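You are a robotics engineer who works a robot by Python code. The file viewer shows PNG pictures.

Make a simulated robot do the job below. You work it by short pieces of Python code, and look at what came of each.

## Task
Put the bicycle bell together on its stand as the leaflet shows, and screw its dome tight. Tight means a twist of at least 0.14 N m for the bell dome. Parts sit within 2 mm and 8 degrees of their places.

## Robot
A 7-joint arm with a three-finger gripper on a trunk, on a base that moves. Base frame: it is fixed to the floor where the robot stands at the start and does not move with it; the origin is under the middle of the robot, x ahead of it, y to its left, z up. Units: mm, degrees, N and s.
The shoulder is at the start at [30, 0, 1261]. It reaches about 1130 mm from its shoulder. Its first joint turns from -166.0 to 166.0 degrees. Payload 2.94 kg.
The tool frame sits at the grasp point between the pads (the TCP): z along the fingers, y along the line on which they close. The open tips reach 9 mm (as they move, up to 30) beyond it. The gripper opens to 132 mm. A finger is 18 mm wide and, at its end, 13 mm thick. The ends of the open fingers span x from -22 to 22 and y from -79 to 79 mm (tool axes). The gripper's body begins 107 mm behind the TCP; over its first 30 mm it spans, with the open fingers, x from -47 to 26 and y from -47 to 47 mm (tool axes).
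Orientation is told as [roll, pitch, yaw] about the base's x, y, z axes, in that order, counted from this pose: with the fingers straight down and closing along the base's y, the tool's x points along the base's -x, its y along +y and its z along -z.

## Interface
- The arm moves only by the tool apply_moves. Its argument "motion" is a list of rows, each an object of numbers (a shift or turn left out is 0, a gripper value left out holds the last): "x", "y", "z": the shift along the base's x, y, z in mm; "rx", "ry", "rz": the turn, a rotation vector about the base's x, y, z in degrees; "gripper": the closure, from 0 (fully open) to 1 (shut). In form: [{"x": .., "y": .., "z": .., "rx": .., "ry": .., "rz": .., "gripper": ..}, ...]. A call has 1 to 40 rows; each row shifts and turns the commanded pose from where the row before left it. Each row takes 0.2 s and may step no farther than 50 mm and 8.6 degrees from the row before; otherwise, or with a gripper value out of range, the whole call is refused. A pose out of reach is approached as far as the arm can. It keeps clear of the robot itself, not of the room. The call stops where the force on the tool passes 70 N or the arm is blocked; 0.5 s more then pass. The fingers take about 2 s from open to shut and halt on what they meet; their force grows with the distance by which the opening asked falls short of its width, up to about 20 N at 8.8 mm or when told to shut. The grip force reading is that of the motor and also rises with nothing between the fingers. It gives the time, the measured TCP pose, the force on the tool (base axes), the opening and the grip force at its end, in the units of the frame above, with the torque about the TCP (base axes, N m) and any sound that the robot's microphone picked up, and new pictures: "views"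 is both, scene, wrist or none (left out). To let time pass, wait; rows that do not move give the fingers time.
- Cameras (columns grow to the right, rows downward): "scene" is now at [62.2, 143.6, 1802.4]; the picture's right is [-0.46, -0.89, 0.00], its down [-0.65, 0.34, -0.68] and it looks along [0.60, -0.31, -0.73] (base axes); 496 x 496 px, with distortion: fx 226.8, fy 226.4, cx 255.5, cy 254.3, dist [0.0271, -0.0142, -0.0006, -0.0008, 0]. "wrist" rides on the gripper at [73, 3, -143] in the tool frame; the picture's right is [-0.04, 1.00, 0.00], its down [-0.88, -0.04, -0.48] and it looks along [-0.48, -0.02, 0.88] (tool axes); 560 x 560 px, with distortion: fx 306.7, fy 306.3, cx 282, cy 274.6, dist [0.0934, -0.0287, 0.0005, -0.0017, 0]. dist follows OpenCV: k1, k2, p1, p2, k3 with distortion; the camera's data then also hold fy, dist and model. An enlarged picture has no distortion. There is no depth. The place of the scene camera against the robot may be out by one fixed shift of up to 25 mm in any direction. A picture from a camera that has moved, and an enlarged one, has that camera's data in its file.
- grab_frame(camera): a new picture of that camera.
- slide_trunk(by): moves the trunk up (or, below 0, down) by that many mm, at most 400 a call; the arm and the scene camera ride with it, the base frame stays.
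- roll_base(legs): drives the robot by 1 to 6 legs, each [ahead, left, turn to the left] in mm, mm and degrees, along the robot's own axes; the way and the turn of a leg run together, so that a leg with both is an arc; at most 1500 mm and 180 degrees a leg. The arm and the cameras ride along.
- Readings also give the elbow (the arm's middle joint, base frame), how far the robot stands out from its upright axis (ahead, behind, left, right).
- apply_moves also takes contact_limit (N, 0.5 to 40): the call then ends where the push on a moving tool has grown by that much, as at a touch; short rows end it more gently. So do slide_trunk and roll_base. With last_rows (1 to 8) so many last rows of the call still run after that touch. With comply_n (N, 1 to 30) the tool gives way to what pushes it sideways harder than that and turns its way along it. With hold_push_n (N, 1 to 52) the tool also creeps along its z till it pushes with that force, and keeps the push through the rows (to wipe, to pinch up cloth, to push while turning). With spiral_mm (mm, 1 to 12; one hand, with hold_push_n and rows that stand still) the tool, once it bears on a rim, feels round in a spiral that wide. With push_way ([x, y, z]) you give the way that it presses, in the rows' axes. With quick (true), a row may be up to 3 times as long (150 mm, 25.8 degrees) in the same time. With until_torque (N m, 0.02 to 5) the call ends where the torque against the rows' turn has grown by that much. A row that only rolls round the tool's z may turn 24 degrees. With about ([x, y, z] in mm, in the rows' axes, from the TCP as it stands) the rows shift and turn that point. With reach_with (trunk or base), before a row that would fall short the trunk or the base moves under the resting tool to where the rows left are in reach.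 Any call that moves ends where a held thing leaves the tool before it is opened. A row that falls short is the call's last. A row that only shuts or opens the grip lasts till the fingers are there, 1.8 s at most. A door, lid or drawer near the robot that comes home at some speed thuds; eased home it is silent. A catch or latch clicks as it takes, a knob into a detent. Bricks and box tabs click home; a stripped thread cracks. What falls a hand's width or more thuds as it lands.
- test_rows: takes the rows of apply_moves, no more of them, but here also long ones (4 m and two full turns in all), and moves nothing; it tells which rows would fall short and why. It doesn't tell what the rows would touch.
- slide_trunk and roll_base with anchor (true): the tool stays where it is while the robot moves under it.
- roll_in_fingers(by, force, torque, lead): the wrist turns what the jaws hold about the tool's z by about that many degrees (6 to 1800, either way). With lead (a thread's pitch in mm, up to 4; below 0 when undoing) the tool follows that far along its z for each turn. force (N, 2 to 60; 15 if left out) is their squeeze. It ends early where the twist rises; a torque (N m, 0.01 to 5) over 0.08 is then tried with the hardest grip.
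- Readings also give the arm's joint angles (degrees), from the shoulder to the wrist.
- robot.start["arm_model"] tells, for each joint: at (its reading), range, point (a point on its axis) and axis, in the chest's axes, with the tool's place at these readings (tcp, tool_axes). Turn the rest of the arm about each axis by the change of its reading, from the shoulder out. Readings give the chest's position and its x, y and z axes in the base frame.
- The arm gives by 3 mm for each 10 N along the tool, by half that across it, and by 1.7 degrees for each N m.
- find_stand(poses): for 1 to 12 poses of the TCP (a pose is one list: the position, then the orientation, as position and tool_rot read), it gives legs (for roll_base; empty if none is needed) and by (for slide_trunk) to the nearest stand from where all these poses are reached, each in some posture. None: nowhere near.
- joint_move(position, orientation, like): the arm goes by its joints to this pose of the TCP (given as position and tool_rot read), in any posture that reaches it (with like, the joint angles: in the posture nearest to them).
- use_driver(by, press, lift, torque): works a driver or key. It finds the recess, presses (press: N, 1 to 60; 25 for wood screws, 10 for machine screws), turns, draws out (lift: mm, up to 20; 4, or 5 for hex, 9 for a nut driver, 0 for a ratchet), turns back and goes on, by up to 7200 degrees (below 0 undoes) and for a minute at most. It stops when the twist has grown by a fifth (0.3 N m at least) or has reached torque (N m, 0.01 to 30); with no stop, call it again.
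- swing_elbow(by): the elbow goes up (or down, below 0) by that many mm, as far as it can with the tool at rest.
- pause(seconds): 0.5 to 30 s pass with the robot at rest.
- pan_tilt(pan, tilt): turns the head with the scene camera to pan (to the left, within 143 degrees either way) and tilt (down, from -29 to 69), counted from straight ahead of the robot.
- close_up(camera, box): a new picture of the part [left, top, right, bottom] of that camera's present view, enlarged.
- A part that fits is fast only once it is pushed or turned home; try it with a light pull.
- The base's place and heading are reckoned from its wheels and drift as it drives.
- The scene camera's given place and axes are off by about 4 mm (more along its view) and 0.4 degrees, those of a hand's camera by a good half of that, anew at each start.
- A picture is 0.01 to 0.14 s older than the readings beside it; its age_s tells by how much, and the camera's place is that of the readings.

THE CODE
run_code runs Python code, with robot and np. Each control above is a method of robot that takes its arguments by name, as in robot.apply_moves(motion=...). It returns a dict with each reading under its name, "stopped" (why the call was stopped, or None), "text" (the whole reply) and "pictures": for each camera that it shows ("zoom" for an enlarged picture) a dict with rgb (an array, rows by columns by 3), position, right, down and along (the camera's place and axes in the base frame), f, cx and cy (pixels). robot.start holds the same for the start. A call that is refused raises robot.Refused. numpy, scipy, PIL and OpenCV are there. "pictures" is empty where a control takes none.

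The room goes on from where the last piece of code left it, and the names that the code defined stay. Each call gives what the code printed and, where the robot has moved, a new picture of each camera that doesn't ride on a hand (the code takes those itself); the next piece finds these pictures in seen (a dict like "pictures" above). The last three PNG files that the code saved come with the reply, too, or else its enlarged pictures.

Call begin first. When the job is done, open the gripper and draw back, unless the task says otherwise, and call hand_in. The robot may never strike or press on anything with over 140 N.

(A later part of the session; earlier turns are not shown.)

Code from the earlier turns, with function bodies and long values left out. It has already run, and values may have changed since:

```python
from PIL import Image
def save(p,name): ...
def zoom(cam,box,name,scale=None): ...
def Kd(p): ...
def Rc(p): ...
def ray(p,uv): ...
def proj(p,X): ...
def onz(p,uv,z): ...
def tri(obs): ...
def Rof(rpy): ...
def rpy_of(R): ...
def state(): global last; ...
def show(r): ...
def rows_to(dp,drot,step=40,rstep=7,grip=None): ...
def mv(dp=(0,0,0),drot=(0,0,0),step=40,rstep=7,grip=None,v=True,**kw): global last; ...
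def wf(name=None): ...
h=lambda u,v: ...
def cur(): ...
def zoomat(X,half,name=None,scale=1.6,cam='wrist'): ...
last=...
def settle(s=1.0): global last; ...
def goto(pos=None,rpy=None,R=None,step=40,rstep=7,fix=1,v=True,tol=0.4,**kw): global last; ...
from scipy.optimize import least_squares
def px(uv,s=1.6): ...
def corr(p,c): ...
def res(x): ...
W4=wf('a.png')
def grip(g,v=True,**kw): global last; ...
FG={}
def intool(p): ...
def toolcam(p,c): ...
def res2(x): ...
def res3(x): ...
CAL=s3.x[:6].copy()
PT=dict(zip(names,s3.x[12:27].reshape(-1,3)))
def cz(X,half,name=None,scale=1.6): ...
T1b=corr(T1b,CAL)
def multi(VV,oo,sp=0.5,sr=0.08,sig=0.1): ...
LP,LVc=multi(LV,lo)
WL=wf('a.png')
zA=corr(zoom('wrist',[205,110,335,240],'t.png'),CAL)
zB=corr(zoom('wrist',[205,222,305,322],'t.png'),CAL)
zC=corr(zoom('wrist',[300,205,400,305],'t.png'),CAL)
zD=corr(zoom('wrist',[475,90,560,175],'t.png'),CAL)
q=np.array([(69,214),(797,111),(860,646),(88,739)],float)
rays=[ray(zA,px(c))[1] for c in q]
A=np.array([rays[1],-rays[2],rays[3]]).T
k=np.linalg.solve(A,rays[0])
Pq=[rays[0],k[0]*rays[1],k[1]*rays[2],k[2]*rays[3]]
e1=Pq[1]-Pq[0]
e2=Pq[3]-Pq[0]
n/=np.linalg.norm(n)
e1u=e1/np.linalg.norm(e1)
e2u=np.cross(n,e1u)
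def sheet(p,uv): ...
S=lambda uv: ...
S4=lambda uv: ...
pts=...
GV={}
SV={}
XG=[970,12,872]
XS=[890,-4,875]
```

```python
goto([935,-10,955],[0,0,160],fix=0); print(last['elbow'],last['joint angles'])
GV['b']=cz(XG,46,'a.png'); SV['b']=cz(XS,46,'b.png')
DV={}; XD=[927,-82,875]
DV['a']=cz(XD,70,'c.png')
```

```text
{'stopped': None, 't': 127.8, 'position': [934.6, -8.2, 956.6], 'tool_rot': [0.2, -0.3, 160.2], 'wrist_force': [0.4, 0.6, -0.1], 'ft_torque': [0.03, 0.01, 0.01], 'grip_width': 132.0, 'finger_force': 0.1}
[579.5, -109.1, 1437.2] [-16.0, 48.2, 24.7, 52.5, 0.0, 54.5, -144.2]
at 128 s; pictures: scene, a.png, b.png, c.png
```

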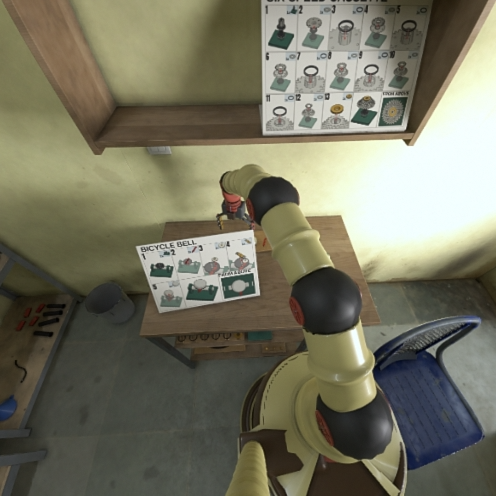

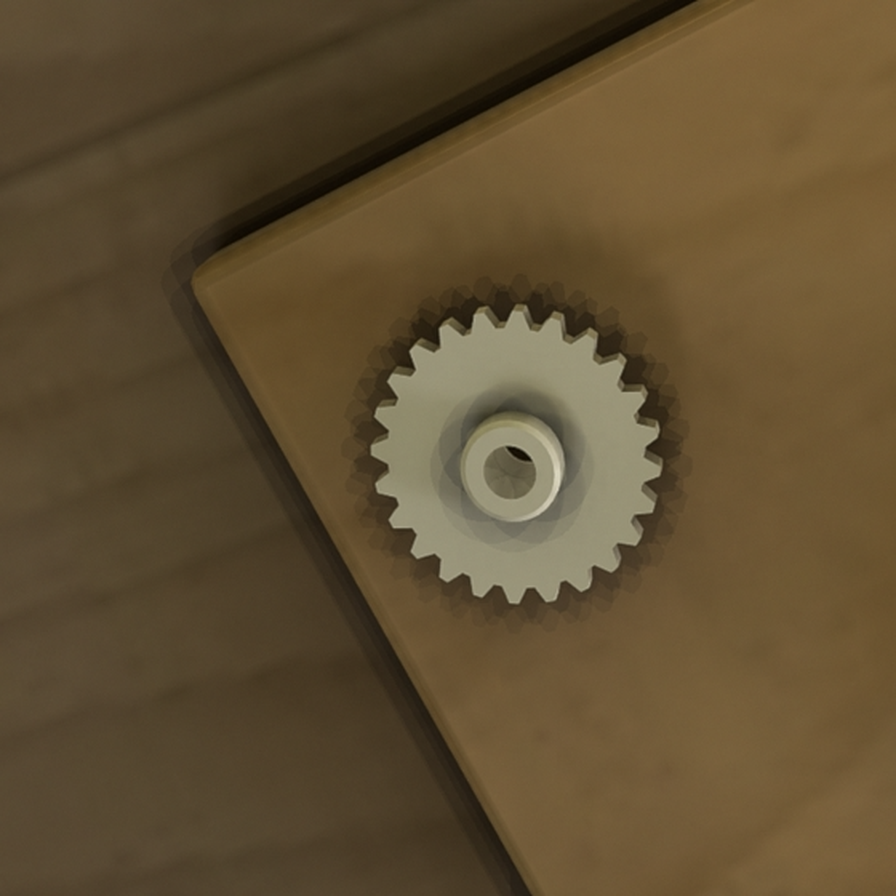

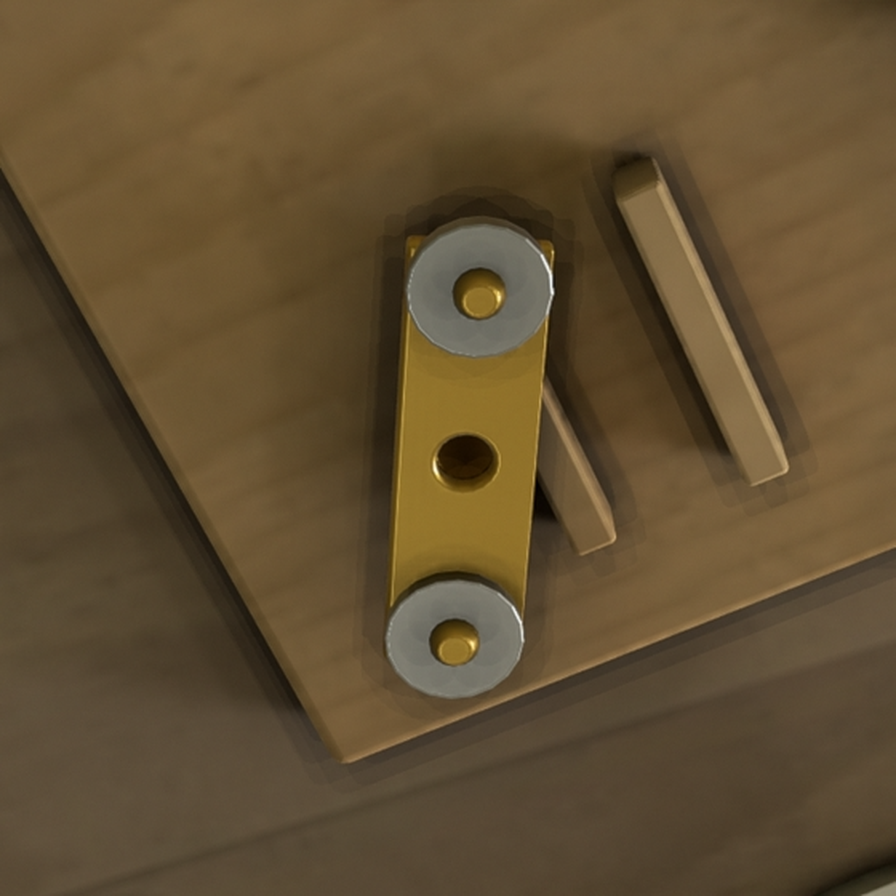

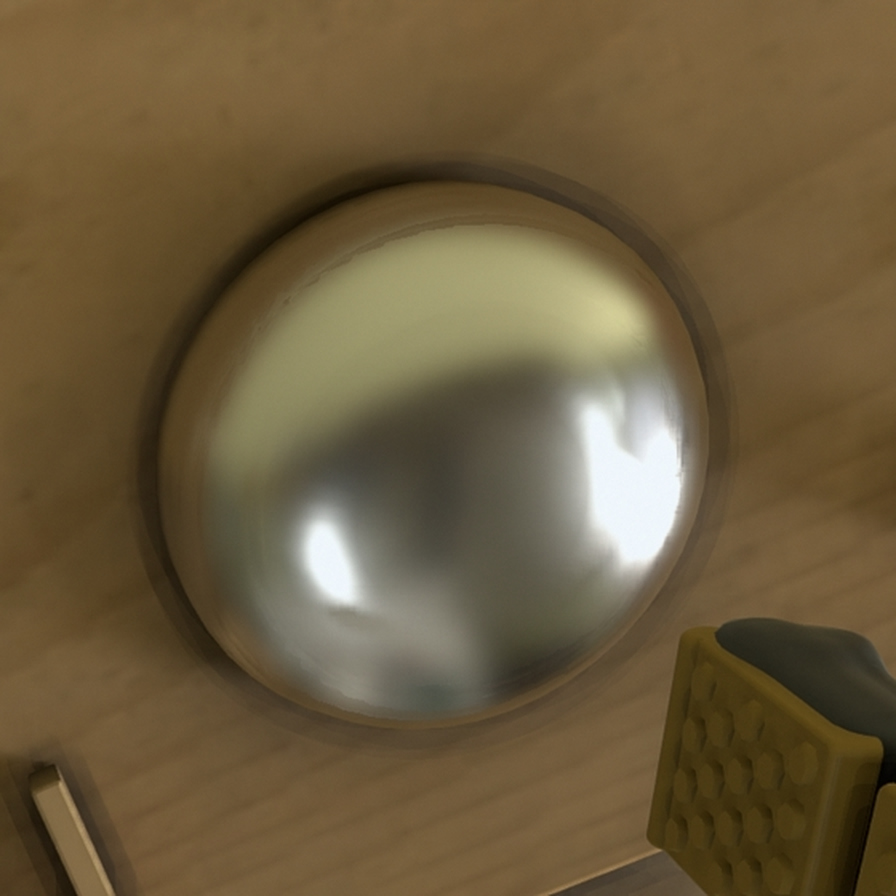

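```python
def conv(pB,uv,pA):
    o,v=ray(pB,px(uv)); return (proj(pA,np.array(pA['position'])+v*200)+.5)*1.6-.5
VV=dict(a=GV['a'],b=GV['b'],t=T1b)
sa=lambda uv:conv(SV['a'],uv,GV['a']); sb=lambda uv:conv(SV['b'],uv,GV['b'])
oo=dict(g=dict(a=(458,450),b=(510,472),t=(142,657)),
 sh=dict(a=sa((463,466)),b=sb((466,462)),t=(678,574)),
 w1=dict(a=sa((286,412)),b=sb((479,301)),t=(574,559)),
 w2=dict(a=sa((648,551)),b=sb((453,649)),t=(786,620)),
 c1=dict(a=(290,572),b=(197,282),t=(44,670)),
 c2=dict(a=sa((778,652)),b=sb((344,761)),t=(881,621)),
 r2=dict(a=sa((632,382)),b=sb((581,555)),t=(777,523)))
TP,TVc=multi(VV,oo)
d=TP['w1']-TP['w2']; print('striker ang',np.degrees(np.arctan2(d[1],d[0])),np.linalg.norm(d))
b=TVc['b'];zg=TP['g'][2]
D=lambda p,a,b_,z: np.linalg.norm(onz(p,px(a),z)-onz(p,px(b_),z))
print('gear dia',D(b,(371,450),(662,462),zg-3.5),'hub',D(b,(461,470),(563,470),zg-1),'hole',D(b,(484,472),(537,472),zg))
for z in [zg-2,zg-3,zg-4,zg-5]: print(z,onz(TVc['a'],px((466,427)),z),onz(b,px((516,457)),z),onz(TVc['t'],px((147,633)),z))
zs_=TP['sh'][2]
print('plate w',D(SV['b'],(394,460),(539,470),zs_),'hole',D(SV['b'],(432,462),(500,462),zs_),'washer',D(SV['b'],(408,290),(553,290),zs_+2))
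for z in [864,868]: print('dome',onz(DV['a'],px((434,455)),z),D(DV['a'],(160,480),(708,430),z))
```

```text
g [969.42   7.46 878.06]
sh [891.    -5.06 875.87]
w1 [905.74 -11.54 878.47]
w2 [875.73   2.08 878.3 ]
c1 [988.39  25.36 865.56]
c2 [860.67  18.11 865.67]
r2 [876.62 -10.42 871.84]
rms 0.8130499016482049 {'a': array([-0.13, -0.04,  0.78]), 'b': array([ 0.37, -0.26, -0.13]), 't': array([ 0.27,  0.44, -0.58])}
striker ang -24.402515730923728 32.961144996808656
gear dia 21.099197014829375 hub 7.340467825455815 hole 3.7980594364232156
876.0572165904324 [968.91   6.26 876.06] [969.81   7.03 876.06] [968.73   4.78 876.06]
875.0572165904324 [969.1    6.74 875.06] [969.66   7.23 875.06] [969.     6.01 875.06]
874.0572165904324 [969.28   7.21 874.06] [969.51   7.42 874.06] [969.26   7.24 874.06]
873.0572165904324 [969.47   7.69 873.06] [969.36   7.62 873.06] [969.52   8.47 873.06]
plate w 12.212708357336963 hole 5.695618956161703 washer 11.677500706409562
dome [925.86 -80.7  864.  ] 63.02201154133534
dome [927.18 -79.93 868.  ] 61.944467931717476
at 128 s; pictures: none, as the robot has not moved
```

```python
goto([935,-130,960],[0,0,163.3],fix=0,v=False)
grip(0.975)
FG[3]=zoom('wrist',[235,190,335,290],'a.png',1.6); FG[3]['w']=last['grip_width']
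goto([935,-130,960],[0,0,90],fix=0,v=False)
goto([972,-128,915],[0,0,90],fix=0)
wf('b.png')
```

```text
g 0.975 width 2.7 force 0.0 [934.2, -131.8, 960.4] [-0.23, 0.21, -0.04]
{'stopped': None, 't': 138.9, 'position': [971.9, -127.4, 914.2], 'tool_rot': [0.0, -0.3, 90.0], 'wrist_force': [0.9, 0.1, 0.1], 'ft_torque': [0.01, -0.01, -0.01], 'grip_width': 2.7, 'finger_force': 0.1}
at 139 s; pictures: scene, a.png, b.png
```

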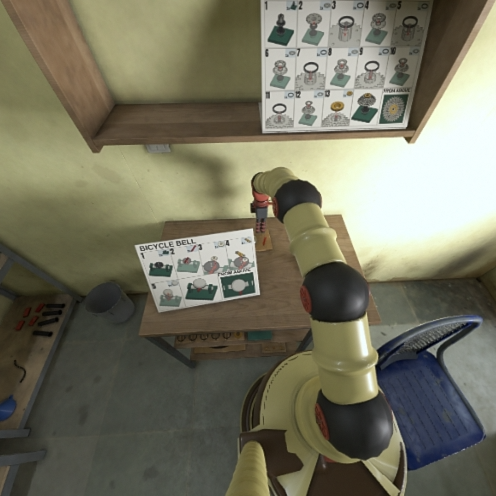

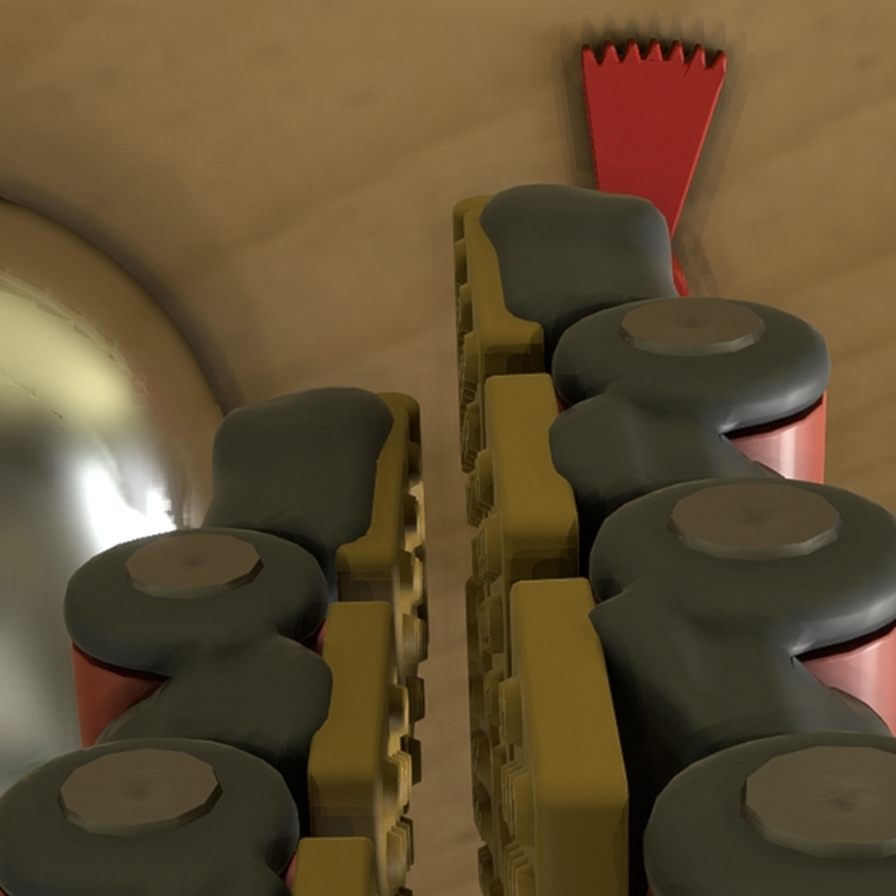

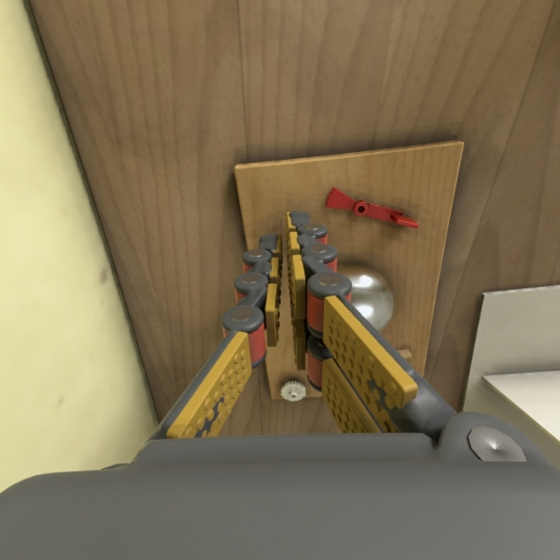

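```python
q=toolcam(FG[3],CAL)
for uv,x in [((453,203),22),((420,398),9)]:
    o,v=ray(q,px(uv)); print(o+v*(x-o[0])/v[0])
def mvs(dp=(0,0,0),drot=(0,0,0),s=0.8,v=True,**kw):
    r=mv(dp,drot,v=False,**kw)
    st=r['stopped']
    settle(s)
    if v or st: print('pos',last['position'],last['tool_rot'],'F',last['mean force'],'T',last['ft_torque'],'w',last['grip_width'],last['finger_force'],st or '',r.get('sound',''))
    return r
mvs((0,0,-15),step=10,contact_limit=3)
for i in range(12):
    r=mvs((0,0,-1))
    if last['mean force'][2]>2.5: break
```

```text
[22.    1.24 26.84]
[ 9.   -1.37 27.14]
pos [971.0, -128.1, 898.9] [-0.3, -0.2, 90.0] F [-0.08, -0.03, 0.12] T [0.01, 0.03, 0.0] w 2.7 0.0  
pos [970.6, -127.9, 897.9] [-0.3, -0.2, 90.0] F [0.06, 0.24, 0.33] T [0.02, 0.0, -0.02] w 2.7 0.0  
pos [970.5, -127.7, 898.4] [-0.3, -0.2, 90.0] F [-0.14, 0.28, 0.27] T [-0.02, 0.0, 0.01] w 2.7 0.1  
pos [970.3, -128.8, 895.5] [-0.3, -0.2, 90.0] F [-0.12, 0.21, 0.0] T [-0.03, 0.0, 0.0] w 2.7 0.1  
pos [970.3, -128.8, 895.5] [-0.3, -0.2, 90.0] F [0.09, -0.03, -0.08] T [0.01, 0.0, -0.02] w 2.7 0.1  
pos [970.6, -128.8, 894.9] [-0.2, -0.1, 90.0] F [-0.63, 0.42, 1.88] T [-0.06, 0.02, 0.01] w 2.7 0.1  
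pos [970.6, -128.8, 894.8] [0.0, -0.1, 90.1] F [-1.16, 0.29, 4.65] T [-0.07, 0.09, -0.03] w 2.3 0.5
at 148 s; pictures: scene
```

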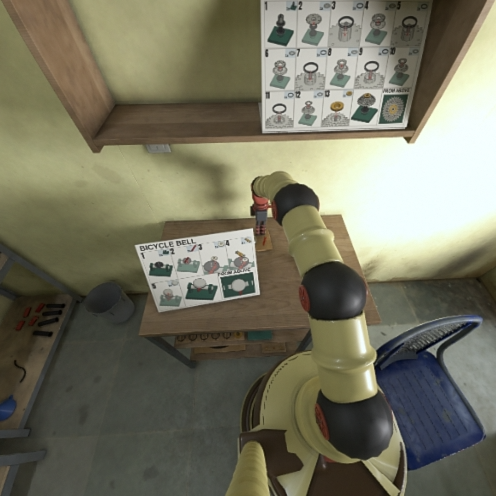

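```python
TC=cz([925,-146,868],60,'a.png')
zoom('wrist',[240,170,340,270],'b.png',1.6)
mvs((0,0,40))
print(proj(TC,[LP['hub'],LP['s1'],LP['s2'],LP['pout']])*1.6)
```

```text
pos [971.9, -128.9, 934.1] [0.0, -0.2, 90.0] F [-0.16, -0.26, -0.01] T [0.01, 0.03, -0.01] w 2.3 0.0  
[[496.66 479.96]
 [259.76 297.3 ]
 [197.82 450.02]
 [955.76 623.56]]
at 150 s; pictures: scene, a.png, b.png
```

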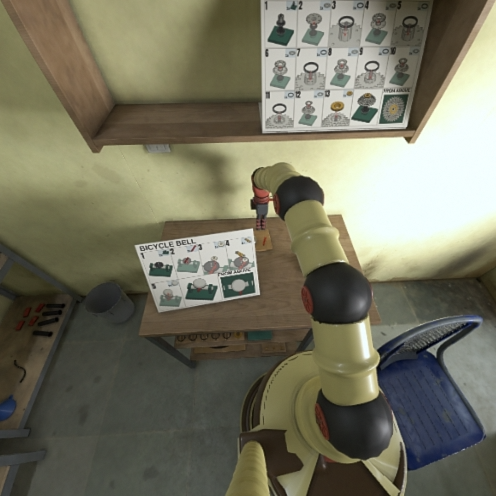

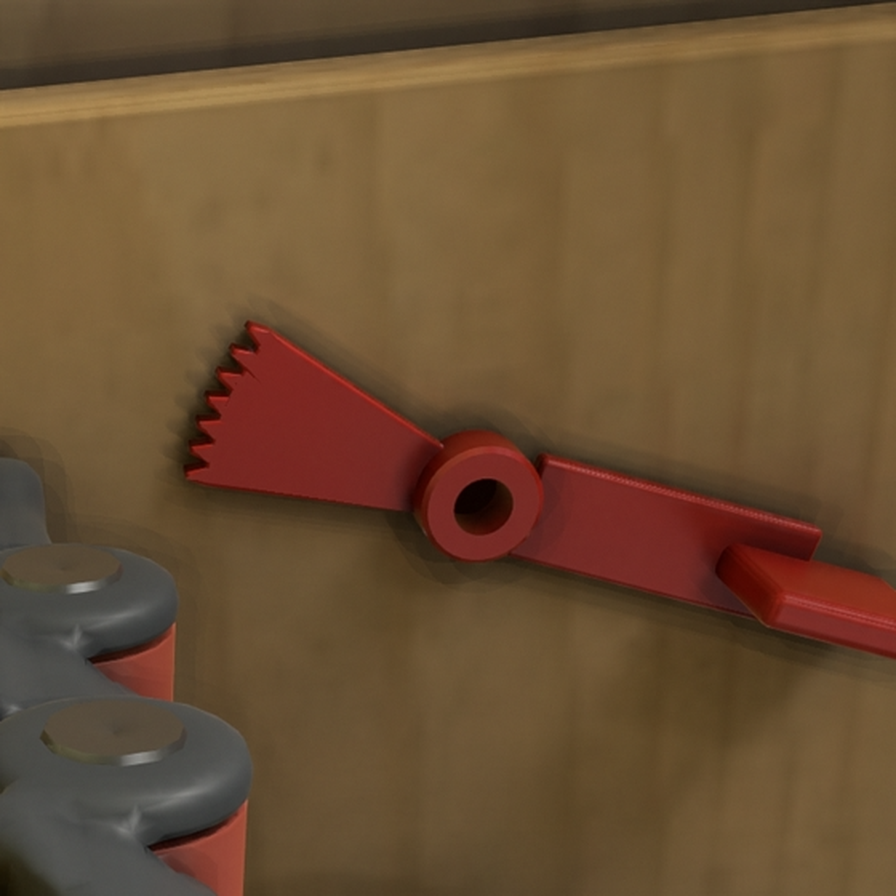

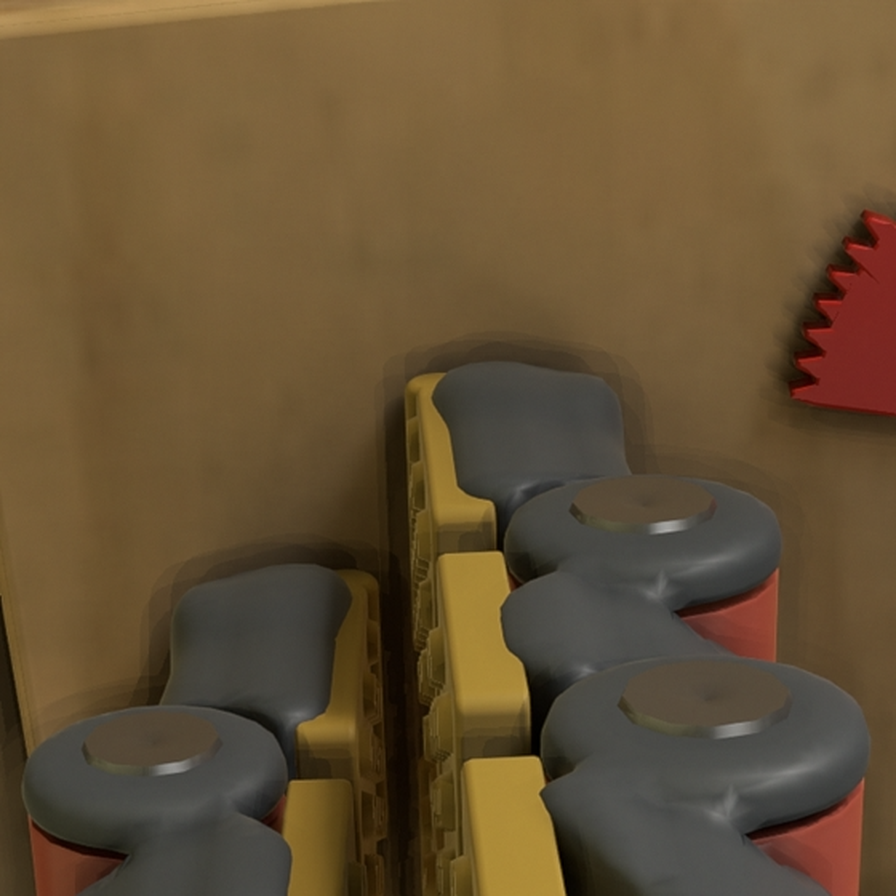

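```python
ua=np.radians(-16.7); u=np.array([np.cos(ua),np.sin(ua),0])
hub=LP['hub']+[0.8,1.2,0]
goto([930,-140,950],[0,0,130],fix=0,v=False)
grip(0.82)
goto(list((hub-27.8*u)[:2])+[925],[0,0,163.3],fix=0); print(last['joint angles'])
def tz(xt,half,name=None,scale=1.6):
    # zoom around a point given in the tool frame; returns (world cam, tool cam)
    q=toolcam(W4,CAL); u_,v_=proj(q,xt)
    box=[int(round(u_-half)),int(round(v_-half)),int(round(u_-half))+2*half,int(round(v_-half))+2*half]
    z=robot.close_up(camera='wrist',box=box)['pictures']['zoom']
    z['tcp']=np.array(last['position']); z['rpy']=np.array(last['tool_rot']); z['box']=box
    if name: Image.fromarray(z['rgb']).resize((int(560*scale),)*2,Image.LANCZOS).save(name)
    return corr(z,CAL),toolcam(z,CAL)
Hw,Ht=tz([18,0,50],60,'a.png')
```

```text
g 0.82 width 23.8 force 0.0 [927.9, -138.8, 949.8] [0.18, -0.14, 0.01]
{'stopped': None, 't': 157.3, 'position': [898.7, -136.6, 925.3], 'tool_rot': [-0.1, -0.1, 163.3], 'wrist_force': [-0.1, 0.4, -0.8], 'ft_torque': [0.01, 0.02, 0.01], 'grip_width': 23.8, 'finger_force': 0.1}
[-6.7, 40.2, 31.0, 63.4, 0.2, 45.2, -156.9]
at 157 s; pictures: scene, a.png
```

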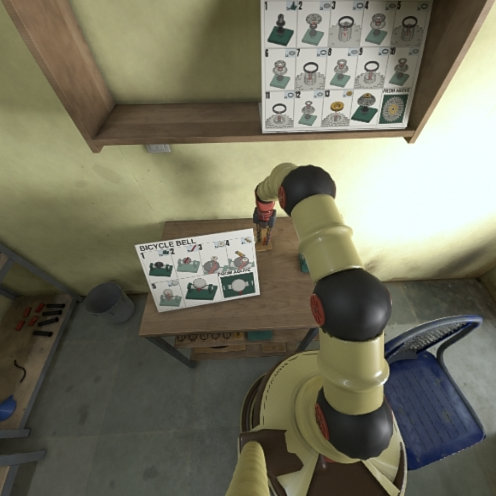

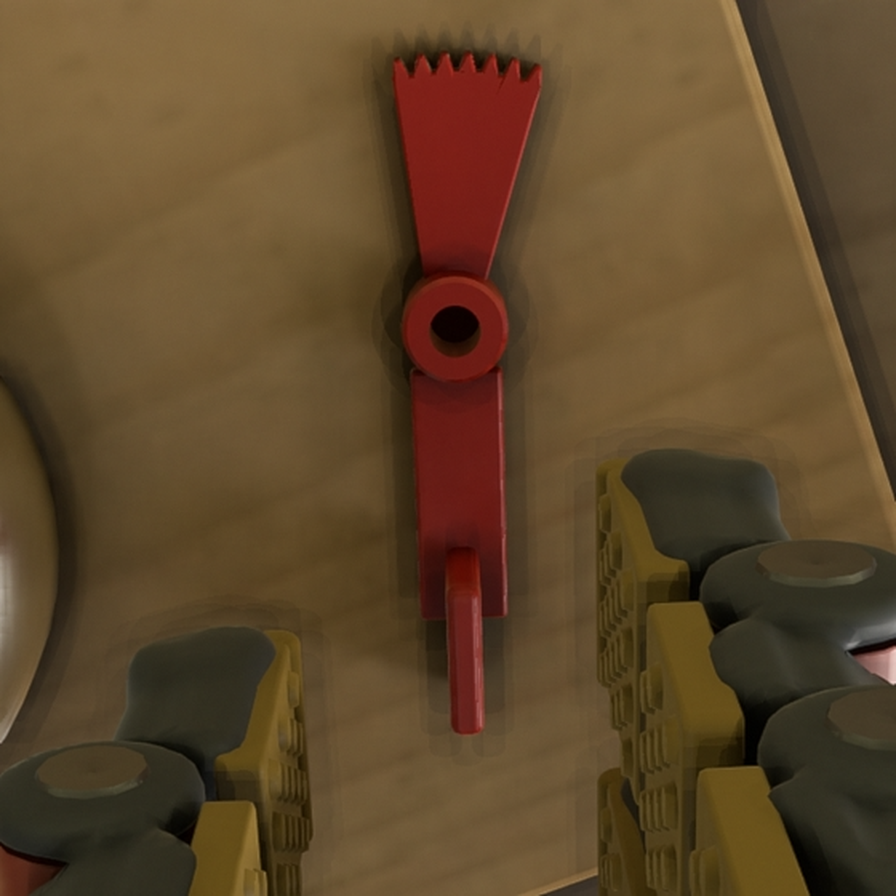

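```python
for zt in [57.5,59,60.5]:
    hb=onz(Ht,px((455,331)),zt-6); pi_=onz(Ht,px((465,590)),zt-13.8); po=onz(Ht,px((468,732)),zt-13.8)
    print(zt,hb,pi_,po,'ang',np.degrees(np.arctan2((hb-po)[1],(hb-po)[0])),np.degrees(np.arctan2((pi_-po)[1],(pi_-po)[0])))
    print('  arm',onz(Ht,px((413,374)),zt-2.4),onz(Ht,px((502,372)),zt-2.4),onz(Ht,px((423,616)),zt-2.4),onz(Ht,px((506,615)),zt-2.4))
print(proj(Ht,[[22,11.9,29.7],[9,-11.9,29.7]])*1.6)
```

```text
57.5 [27.3   1.24 51.5 ] [ 7.29  1.32 43.7 ] [-5.73  1.14 43.7 ] ang 0.17294616494282733 0.797058094915607
  arm [22.94 -2.52 55.1 ] [22.8   5.14 55.1 ] [ 0.98 -2.59 55.1 ] [ 0.77  4.92 55.1 ]
59 [26.95  1.23 53.  ] [ 6.76  1.32 45.2 ] [-6.36  1.13 45.2 ] ang 0.17316409139637376 0.7970580949156059
  arm [22.56 -2.55 56.6 ] [22.42  5.17 56.6 ] [ 0.43 -2.63 56.6 ] [ 0.23  4.94 56.6 ]
60.5 [26.6   1.23 54.5 ] [ 6.24  1.31 46.7 ] [-6.99  1.13 46.7 ] ang 0.1733783729740706 0.7970580949156076
  arm [22.18 -2.58 58.1 ] [22.05  5.19 58.1 ] [-0.11 -2.66 58.1 ] [-0.32  4.97 58.1 ]
[[598.35 462.07]
 [298.93 634.54]]
at 157 s; pictures: none, as the robot has not moved
```

```python
def tw(dx,dy,dz=0):
    # tool x,y shift (kept level) and world dz
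    R=Rof([0,0,last['tool_rot'][2]]); d=R@np.array([dx,dy,0.]); d[2]=dz; return d
grip(0.91)
mvs(tw(-0.5,1.2,-13),step=10,contact_limit=3)
mvs(tw(0,0,-10),step=5,contact_limit=3)
Hw,Ht=tz([18,0,32],60,'a.png')
```

```text
g 0.91 width 11.6 force 0.1 [898.8, -136.6, 925.4] [-0.17, -0.04, 0.12]
pos [899.0, -136.7, 911.8] [0.0, -0.1, 163.3] F [-0.31, 0.08, 0.05] T [0.02, 0.02, -0.03] w 11.6 0.0  
pos [898.8, -136.3, 902.3] [0.0, -0.1, 163.3] F [-0.3, -0.1, 0.08] T [-0.04, -0.01, 0.0] w 11.6 0.1
at 162 s; pictures: scene, a.png
```

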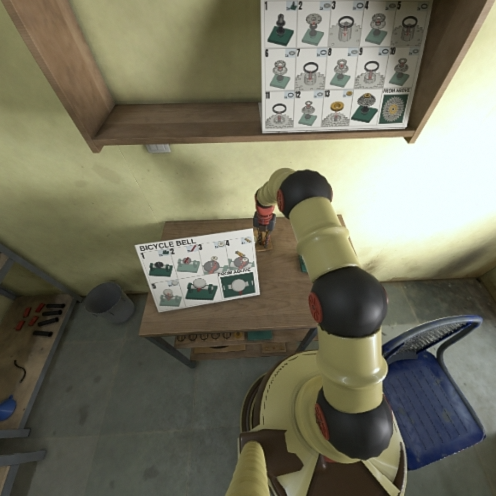

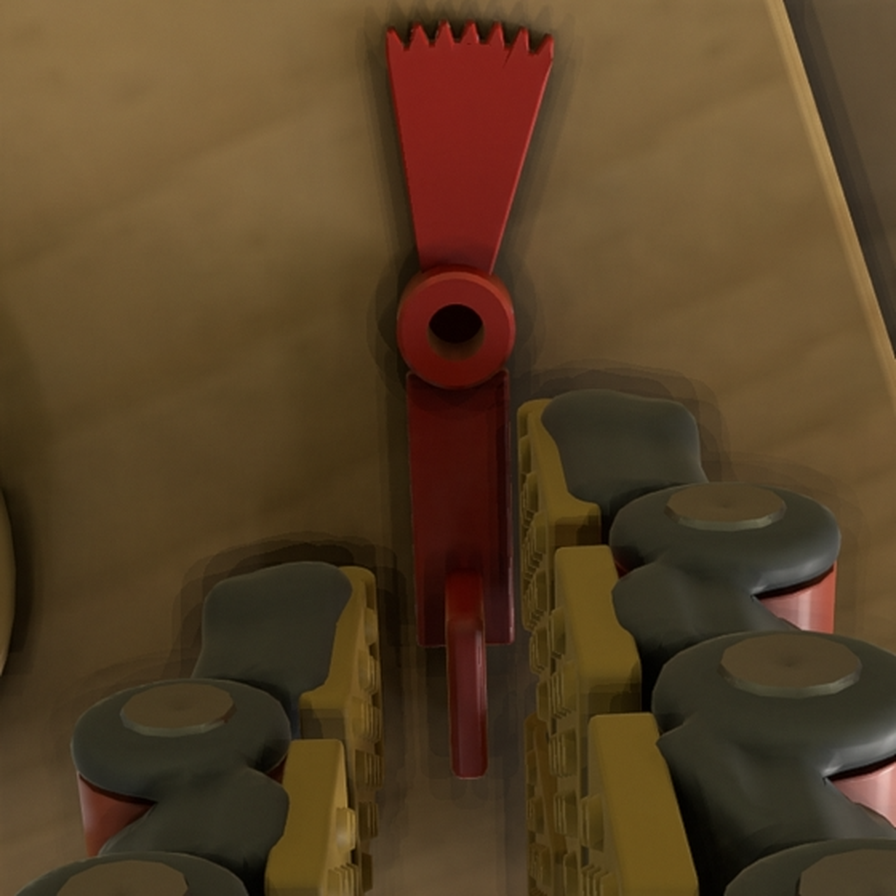

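```python
zt=36
print(onz(Ht,px((456,331)),zt-6),onz(Ht,px((467,620)),zt-13.8),onz(Ht,px((470,776)),zt-13.8),proj(Ht,[[22,5.8,28.3],[9,-5.8,28.3]])*1.6)
mvs(tw(-0.3,1.0,0))
Hw,Ht=tz([18,0,32],60,'a.png')
grip(0.95); 
grip(1.0)
Hw,Ht=tz([18,0,32],60,'b.png')
```

```text
[27.38  1.19 30.  ] [ 7.13  1.26 22.2 ] [-6.11  1.05 22.2 ] [[519.04 404.56]
 [375.36 571.98]]
pos [897.3, -137.5, 902.5] [0.0, -0.1, 163.3] F [-0.05, 0.2, 0.3] T [0.01, 0.01, -0.04] w 11.6 0.0  
g 0.95 width 6.3 force 0.1 [897.4, -137.6, 902.7] [-0.1, 0.03, -0.03]
g 1.0 width 2.6 force 16.7 [897.5, -137.6, 902.8] [0.14, -0.03, 0.08]
at 167 s; pictures: scene, a.png, b.png
```

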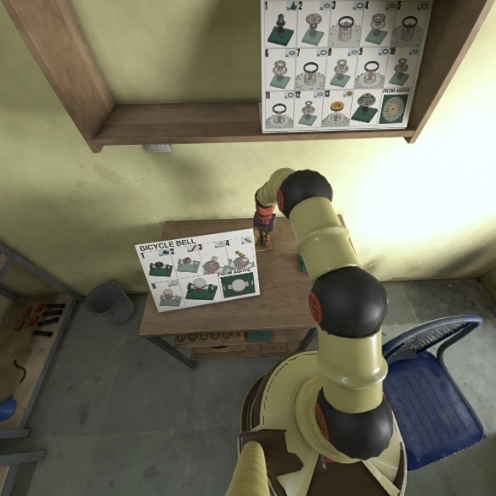

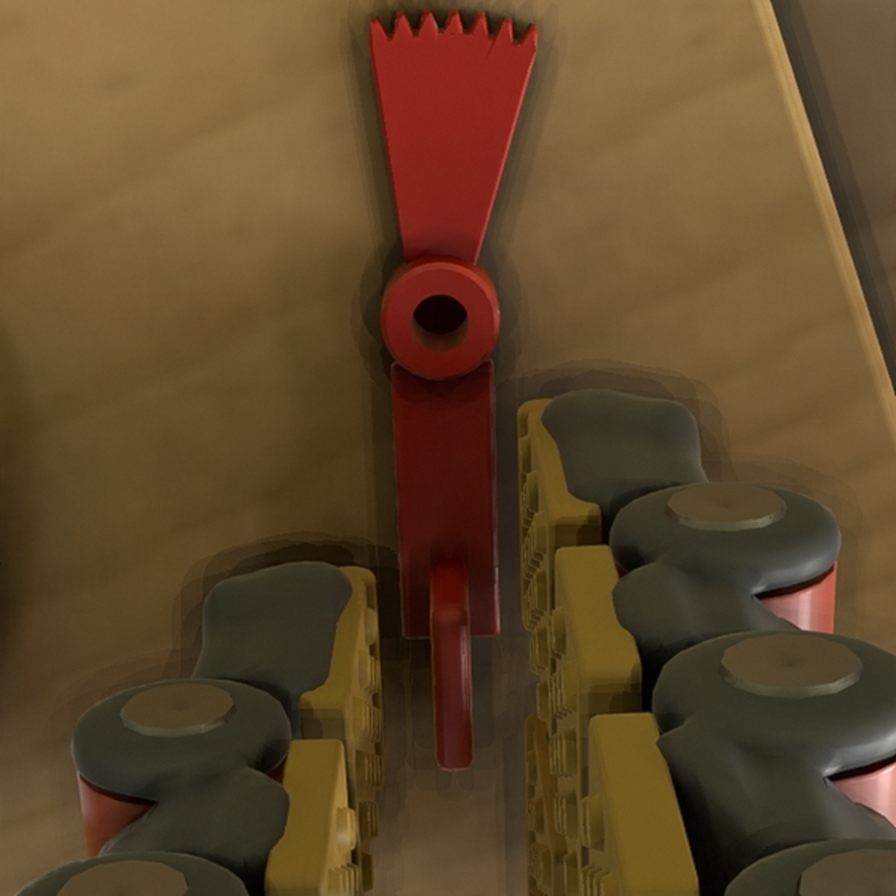

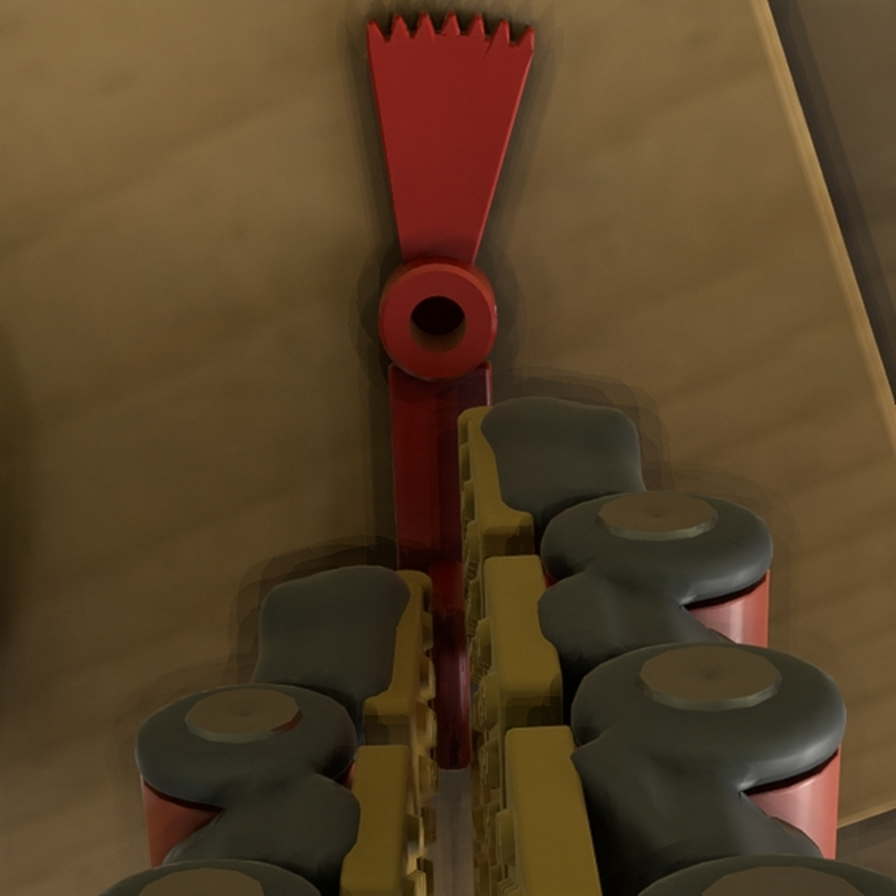

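```python
mvs((0,0,20),step=5)
Hw,Ht=tz([18,0,32],60,'a.png')
goto([890,-160,1005],[0,0,155],fix=0,v=False,step=25)
ua=np.radians(-25); u=np.array([np.cos(ua),np.sin(ua),0])
goto(list((PT['L']-28*u)[:2])+[1005],[0,0,155],fix=0,step=25); print(last['joint angles'])
Hw,Ht=tz([28,0,60],70,'b.png')
```

```text
pos [897.6, -137.7, 922.2] [0.2, -0.2, 163.4] F [-0.05, -0.32, -0.09] T [-0.02, 0.0, 0.02] w 2.6 16.8  
{'stopped': None, 't': 175.8, 'position': [733.4, -357.6, 1003.8], 'tool_rot': [0.0, -0.1, 155.0], 'wrist_force': [0.8, -1.1, 0.3], 'ft_torque': [0.01, 0.04, -0.01], 'grip_width': 2.6, 'finger_force': 17.4}
[14.8, 14.3, 38.9, 89.4, 0.1, 37.2, -169.9]
at 176 s; pictures: scene, a.png, b.png
```

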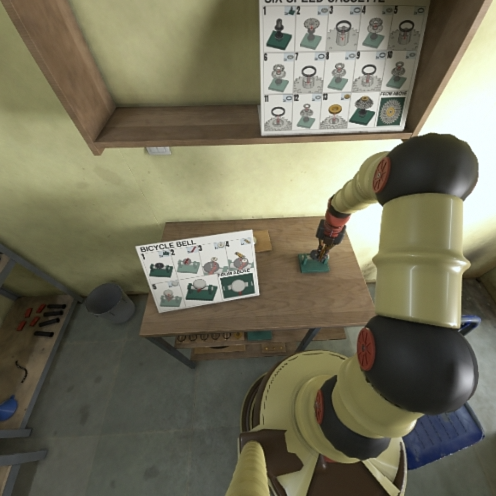

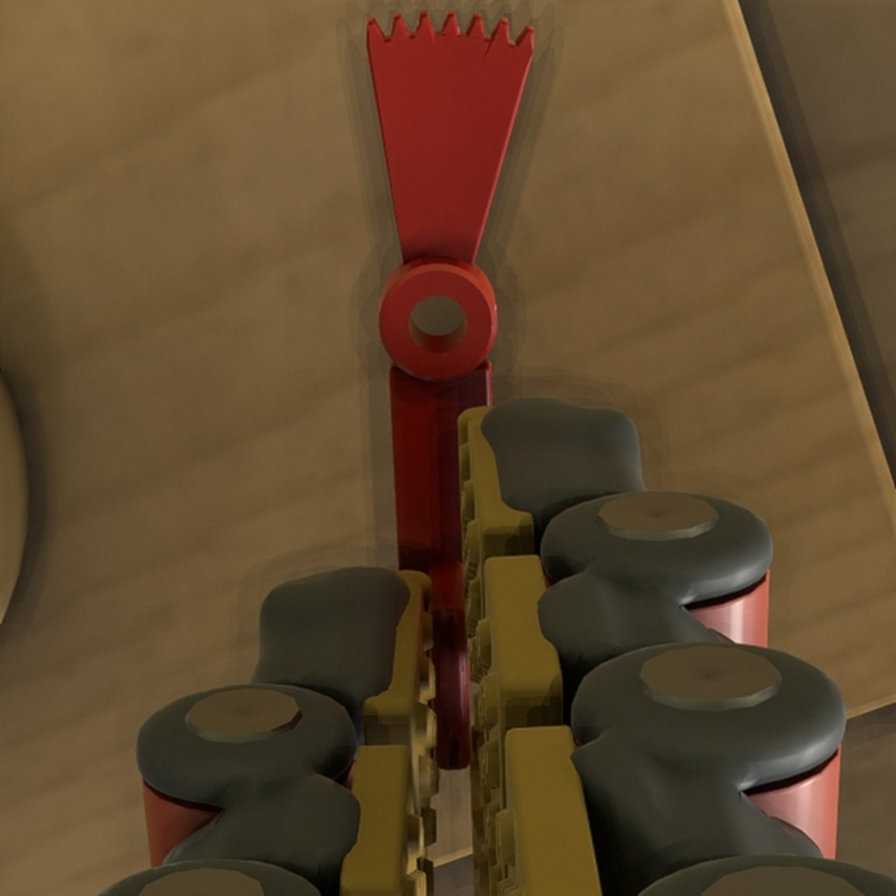

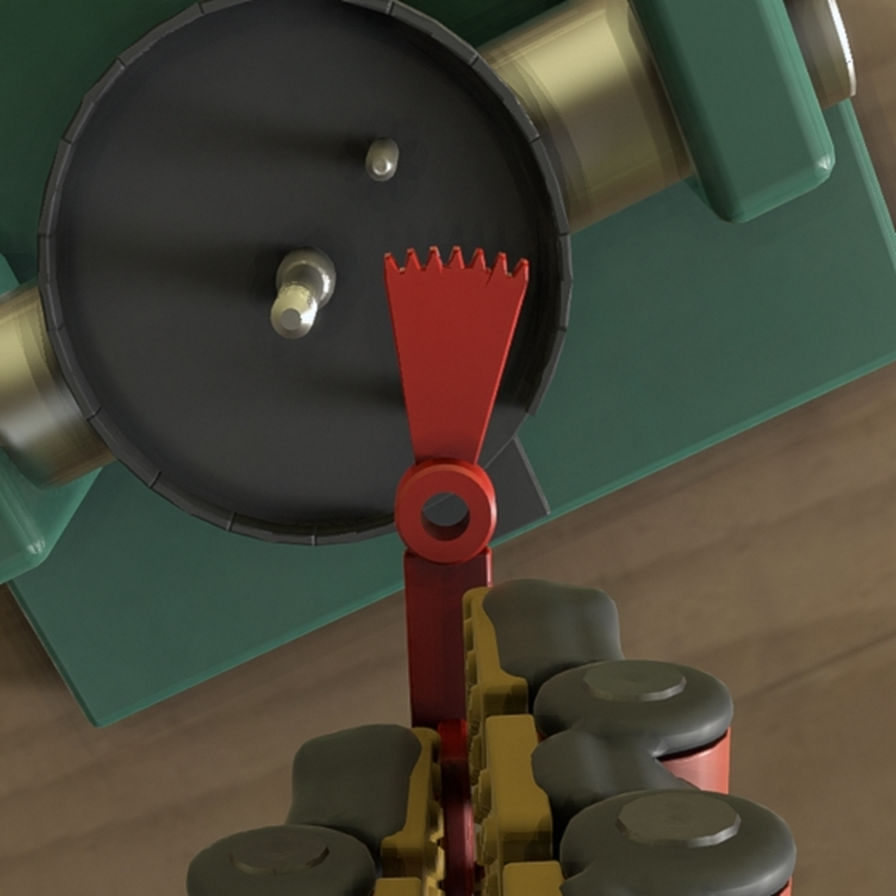

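```python
def loc(pw,pt,ob,PTS=None,sp=3.0,sr=0.12,v=True):
    # returns tool pose (t,R) in the stand's frame from known points seen in the picture
    PTS=PTS or PT
    def f(d):
        q=corr(pw,d);o=[]
        for n in ob: o+=list((proj(q,PTS[n])-px(ob[n]))*np.linalg.norm(PTS[n]-q['position'])/q['f']/0.1)
        return np.array(o+list(d[:3]/sp)+list(d[3:]/sr))
    s=least_squares(f,np.zeros(6)); q=corr(pw,s.x)
    R=Rc(q)@Rc(pt).T; t=q['position']-R@pt['position']
    if v: print('res',s.fun[:2*len(ob)]*0.1,'tcp',t,'read',pw['tcp'],'rpy',rpy_of(R))
    return t,R,q
HUB=onz(Ht,px((446,516)),30); print(HUB)
t,R,q=loc(Hw,Ht,dict(P=(291,318),G=(381,166),T1=(549,513)))
print('hub bottom - pin tip',t+R@(HUB+[0,0,6])-PT['L'])
```

```text
[27.98 -0.11 30.  ]
res [-0.01  0.03 -0.07  0.02  0.09 -0.06] tcp [ 734.03 -357.54 1004.5 ] read [ 733.4 -357.6 1003.8] rpy [  0.05  -0.16 155.02]
hub bottom - pin tip [-0.64  0.45 31.59]
at 176 s; pictures: none, as the robot has not moved
```

```python
mvs((0.64,-0.45,-25.5),step=8,contact_limit=3)
Hw,Ht=tz([36,0,45],70,'a.png')
print(proj(Hw,[PT[k] for k in ['P','G','T1','L']])*1.6)
```

```text
pos [733.6, -357.0, 978.9] [0.0, -0.1, 155.0] F [-0.08, 0.16, -0.02] T [0.0, 0.01, 0.01] w 2.6 17.6  
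[[274.17 424.94]
 [375.97 250.79]
 [566.74 631.08]
 [452.08 527.35]]
at 178 s; pictures: scene, a.png
```

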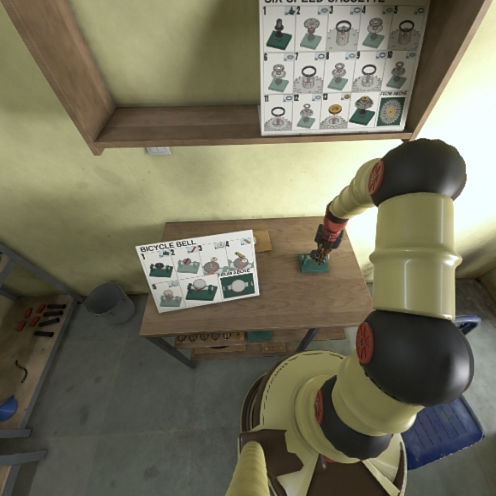

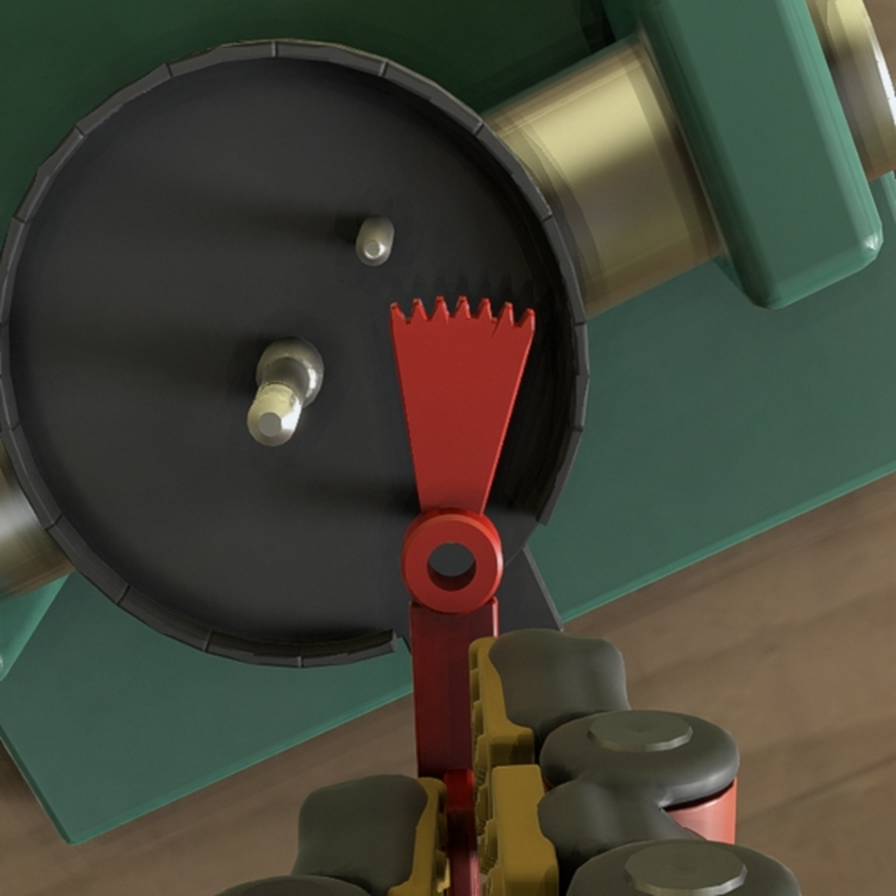

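```python
print(onz(Ht,px((452,566)),30))
t,R,q=loc(Hw,Ht,dict(P=(271,425),G=(372,249)),sp=1.0)
e=t+R@(HUB+[0,0,6])-PT['L']; print('hub bottom - pin tip',e)
mvs((-e[0],-e[1],-(e[2]-1.5)),step=3,contact_limit=2)
Hw,Ht=tz([36,0,45],55,'a.png')
print(proj(Hw,[PT[k] for k in ['P','G','L']])*1.6)
```

```text
[27.98 -0.13 30.  ]
res [-0.05 -0.06  0.05  0.06] tcp [ 733.98 -357.88  978.61] read [ 733.6 -357.   978.9] rpy [  0.08  -0.07 154.88]
hub bottom - pin tip [-0.68  0.02  5.74]
pos [734.3, -358.1, 974.6] [0.0, -0.1, 155.0] F [-0.14, -0.08, 0.02] T [0.03, -0.04, 0.02] w 2.6 17.5  
[[242.43 449.59]
 [373.8  223.45]
 [470.63 578.61]]
at 180 s; pictures: scene, a.png
```

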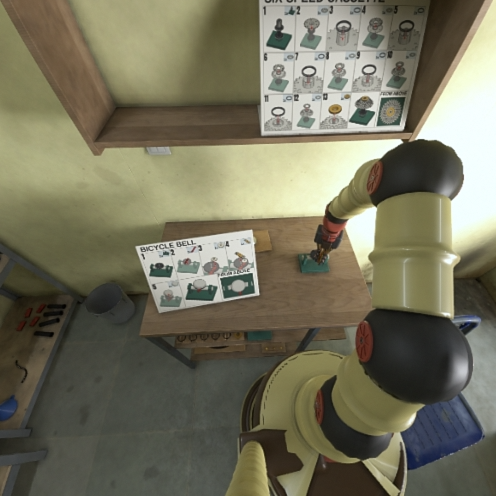

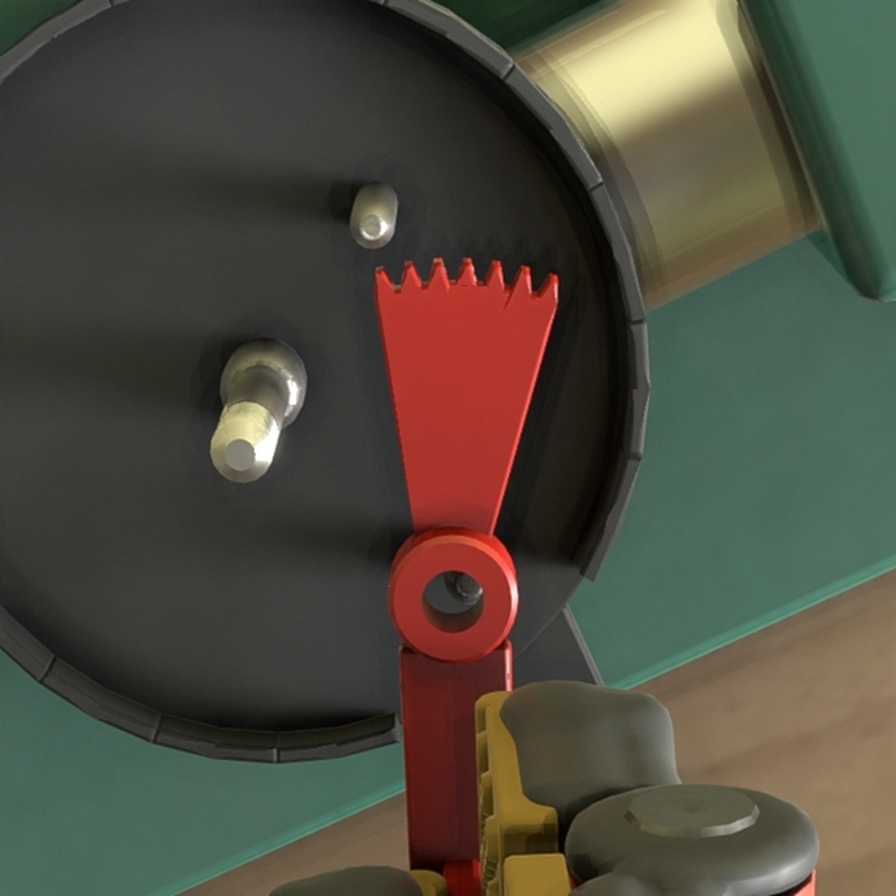

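```python
t,R,q=loc(Hw,Ht,dict(P=(239,455),G=(371,229),L=(467,585)),sp=1.0)
e=t+R@(HUB+[0,0,6])-PT['L']; print('hub bottom - pin tip',e)
mvs((-e[0],-e[1],0))
Hw,Ht=tz([36,0,45],55,'a.png')
```

```text
res [-0.01  0.03 -0.03  0.01  0.04 -0.05] tcp [ 735.86 -357.55  975.05] read [ 734.3 -358.1  974.6] rpy [ -0.03  -0.05 154.98]
hub bottom - pin tip [1.27 0.43 2.2 ]
pos [734.5, -358.4, 975.2] [0.0, -0.1, 155.0] F [-0.08, 0.06, -0.37] T [-0.01, -0.02, 0.03] w 2.6 17.3
at 181 s; pictures: scene, a.png
```

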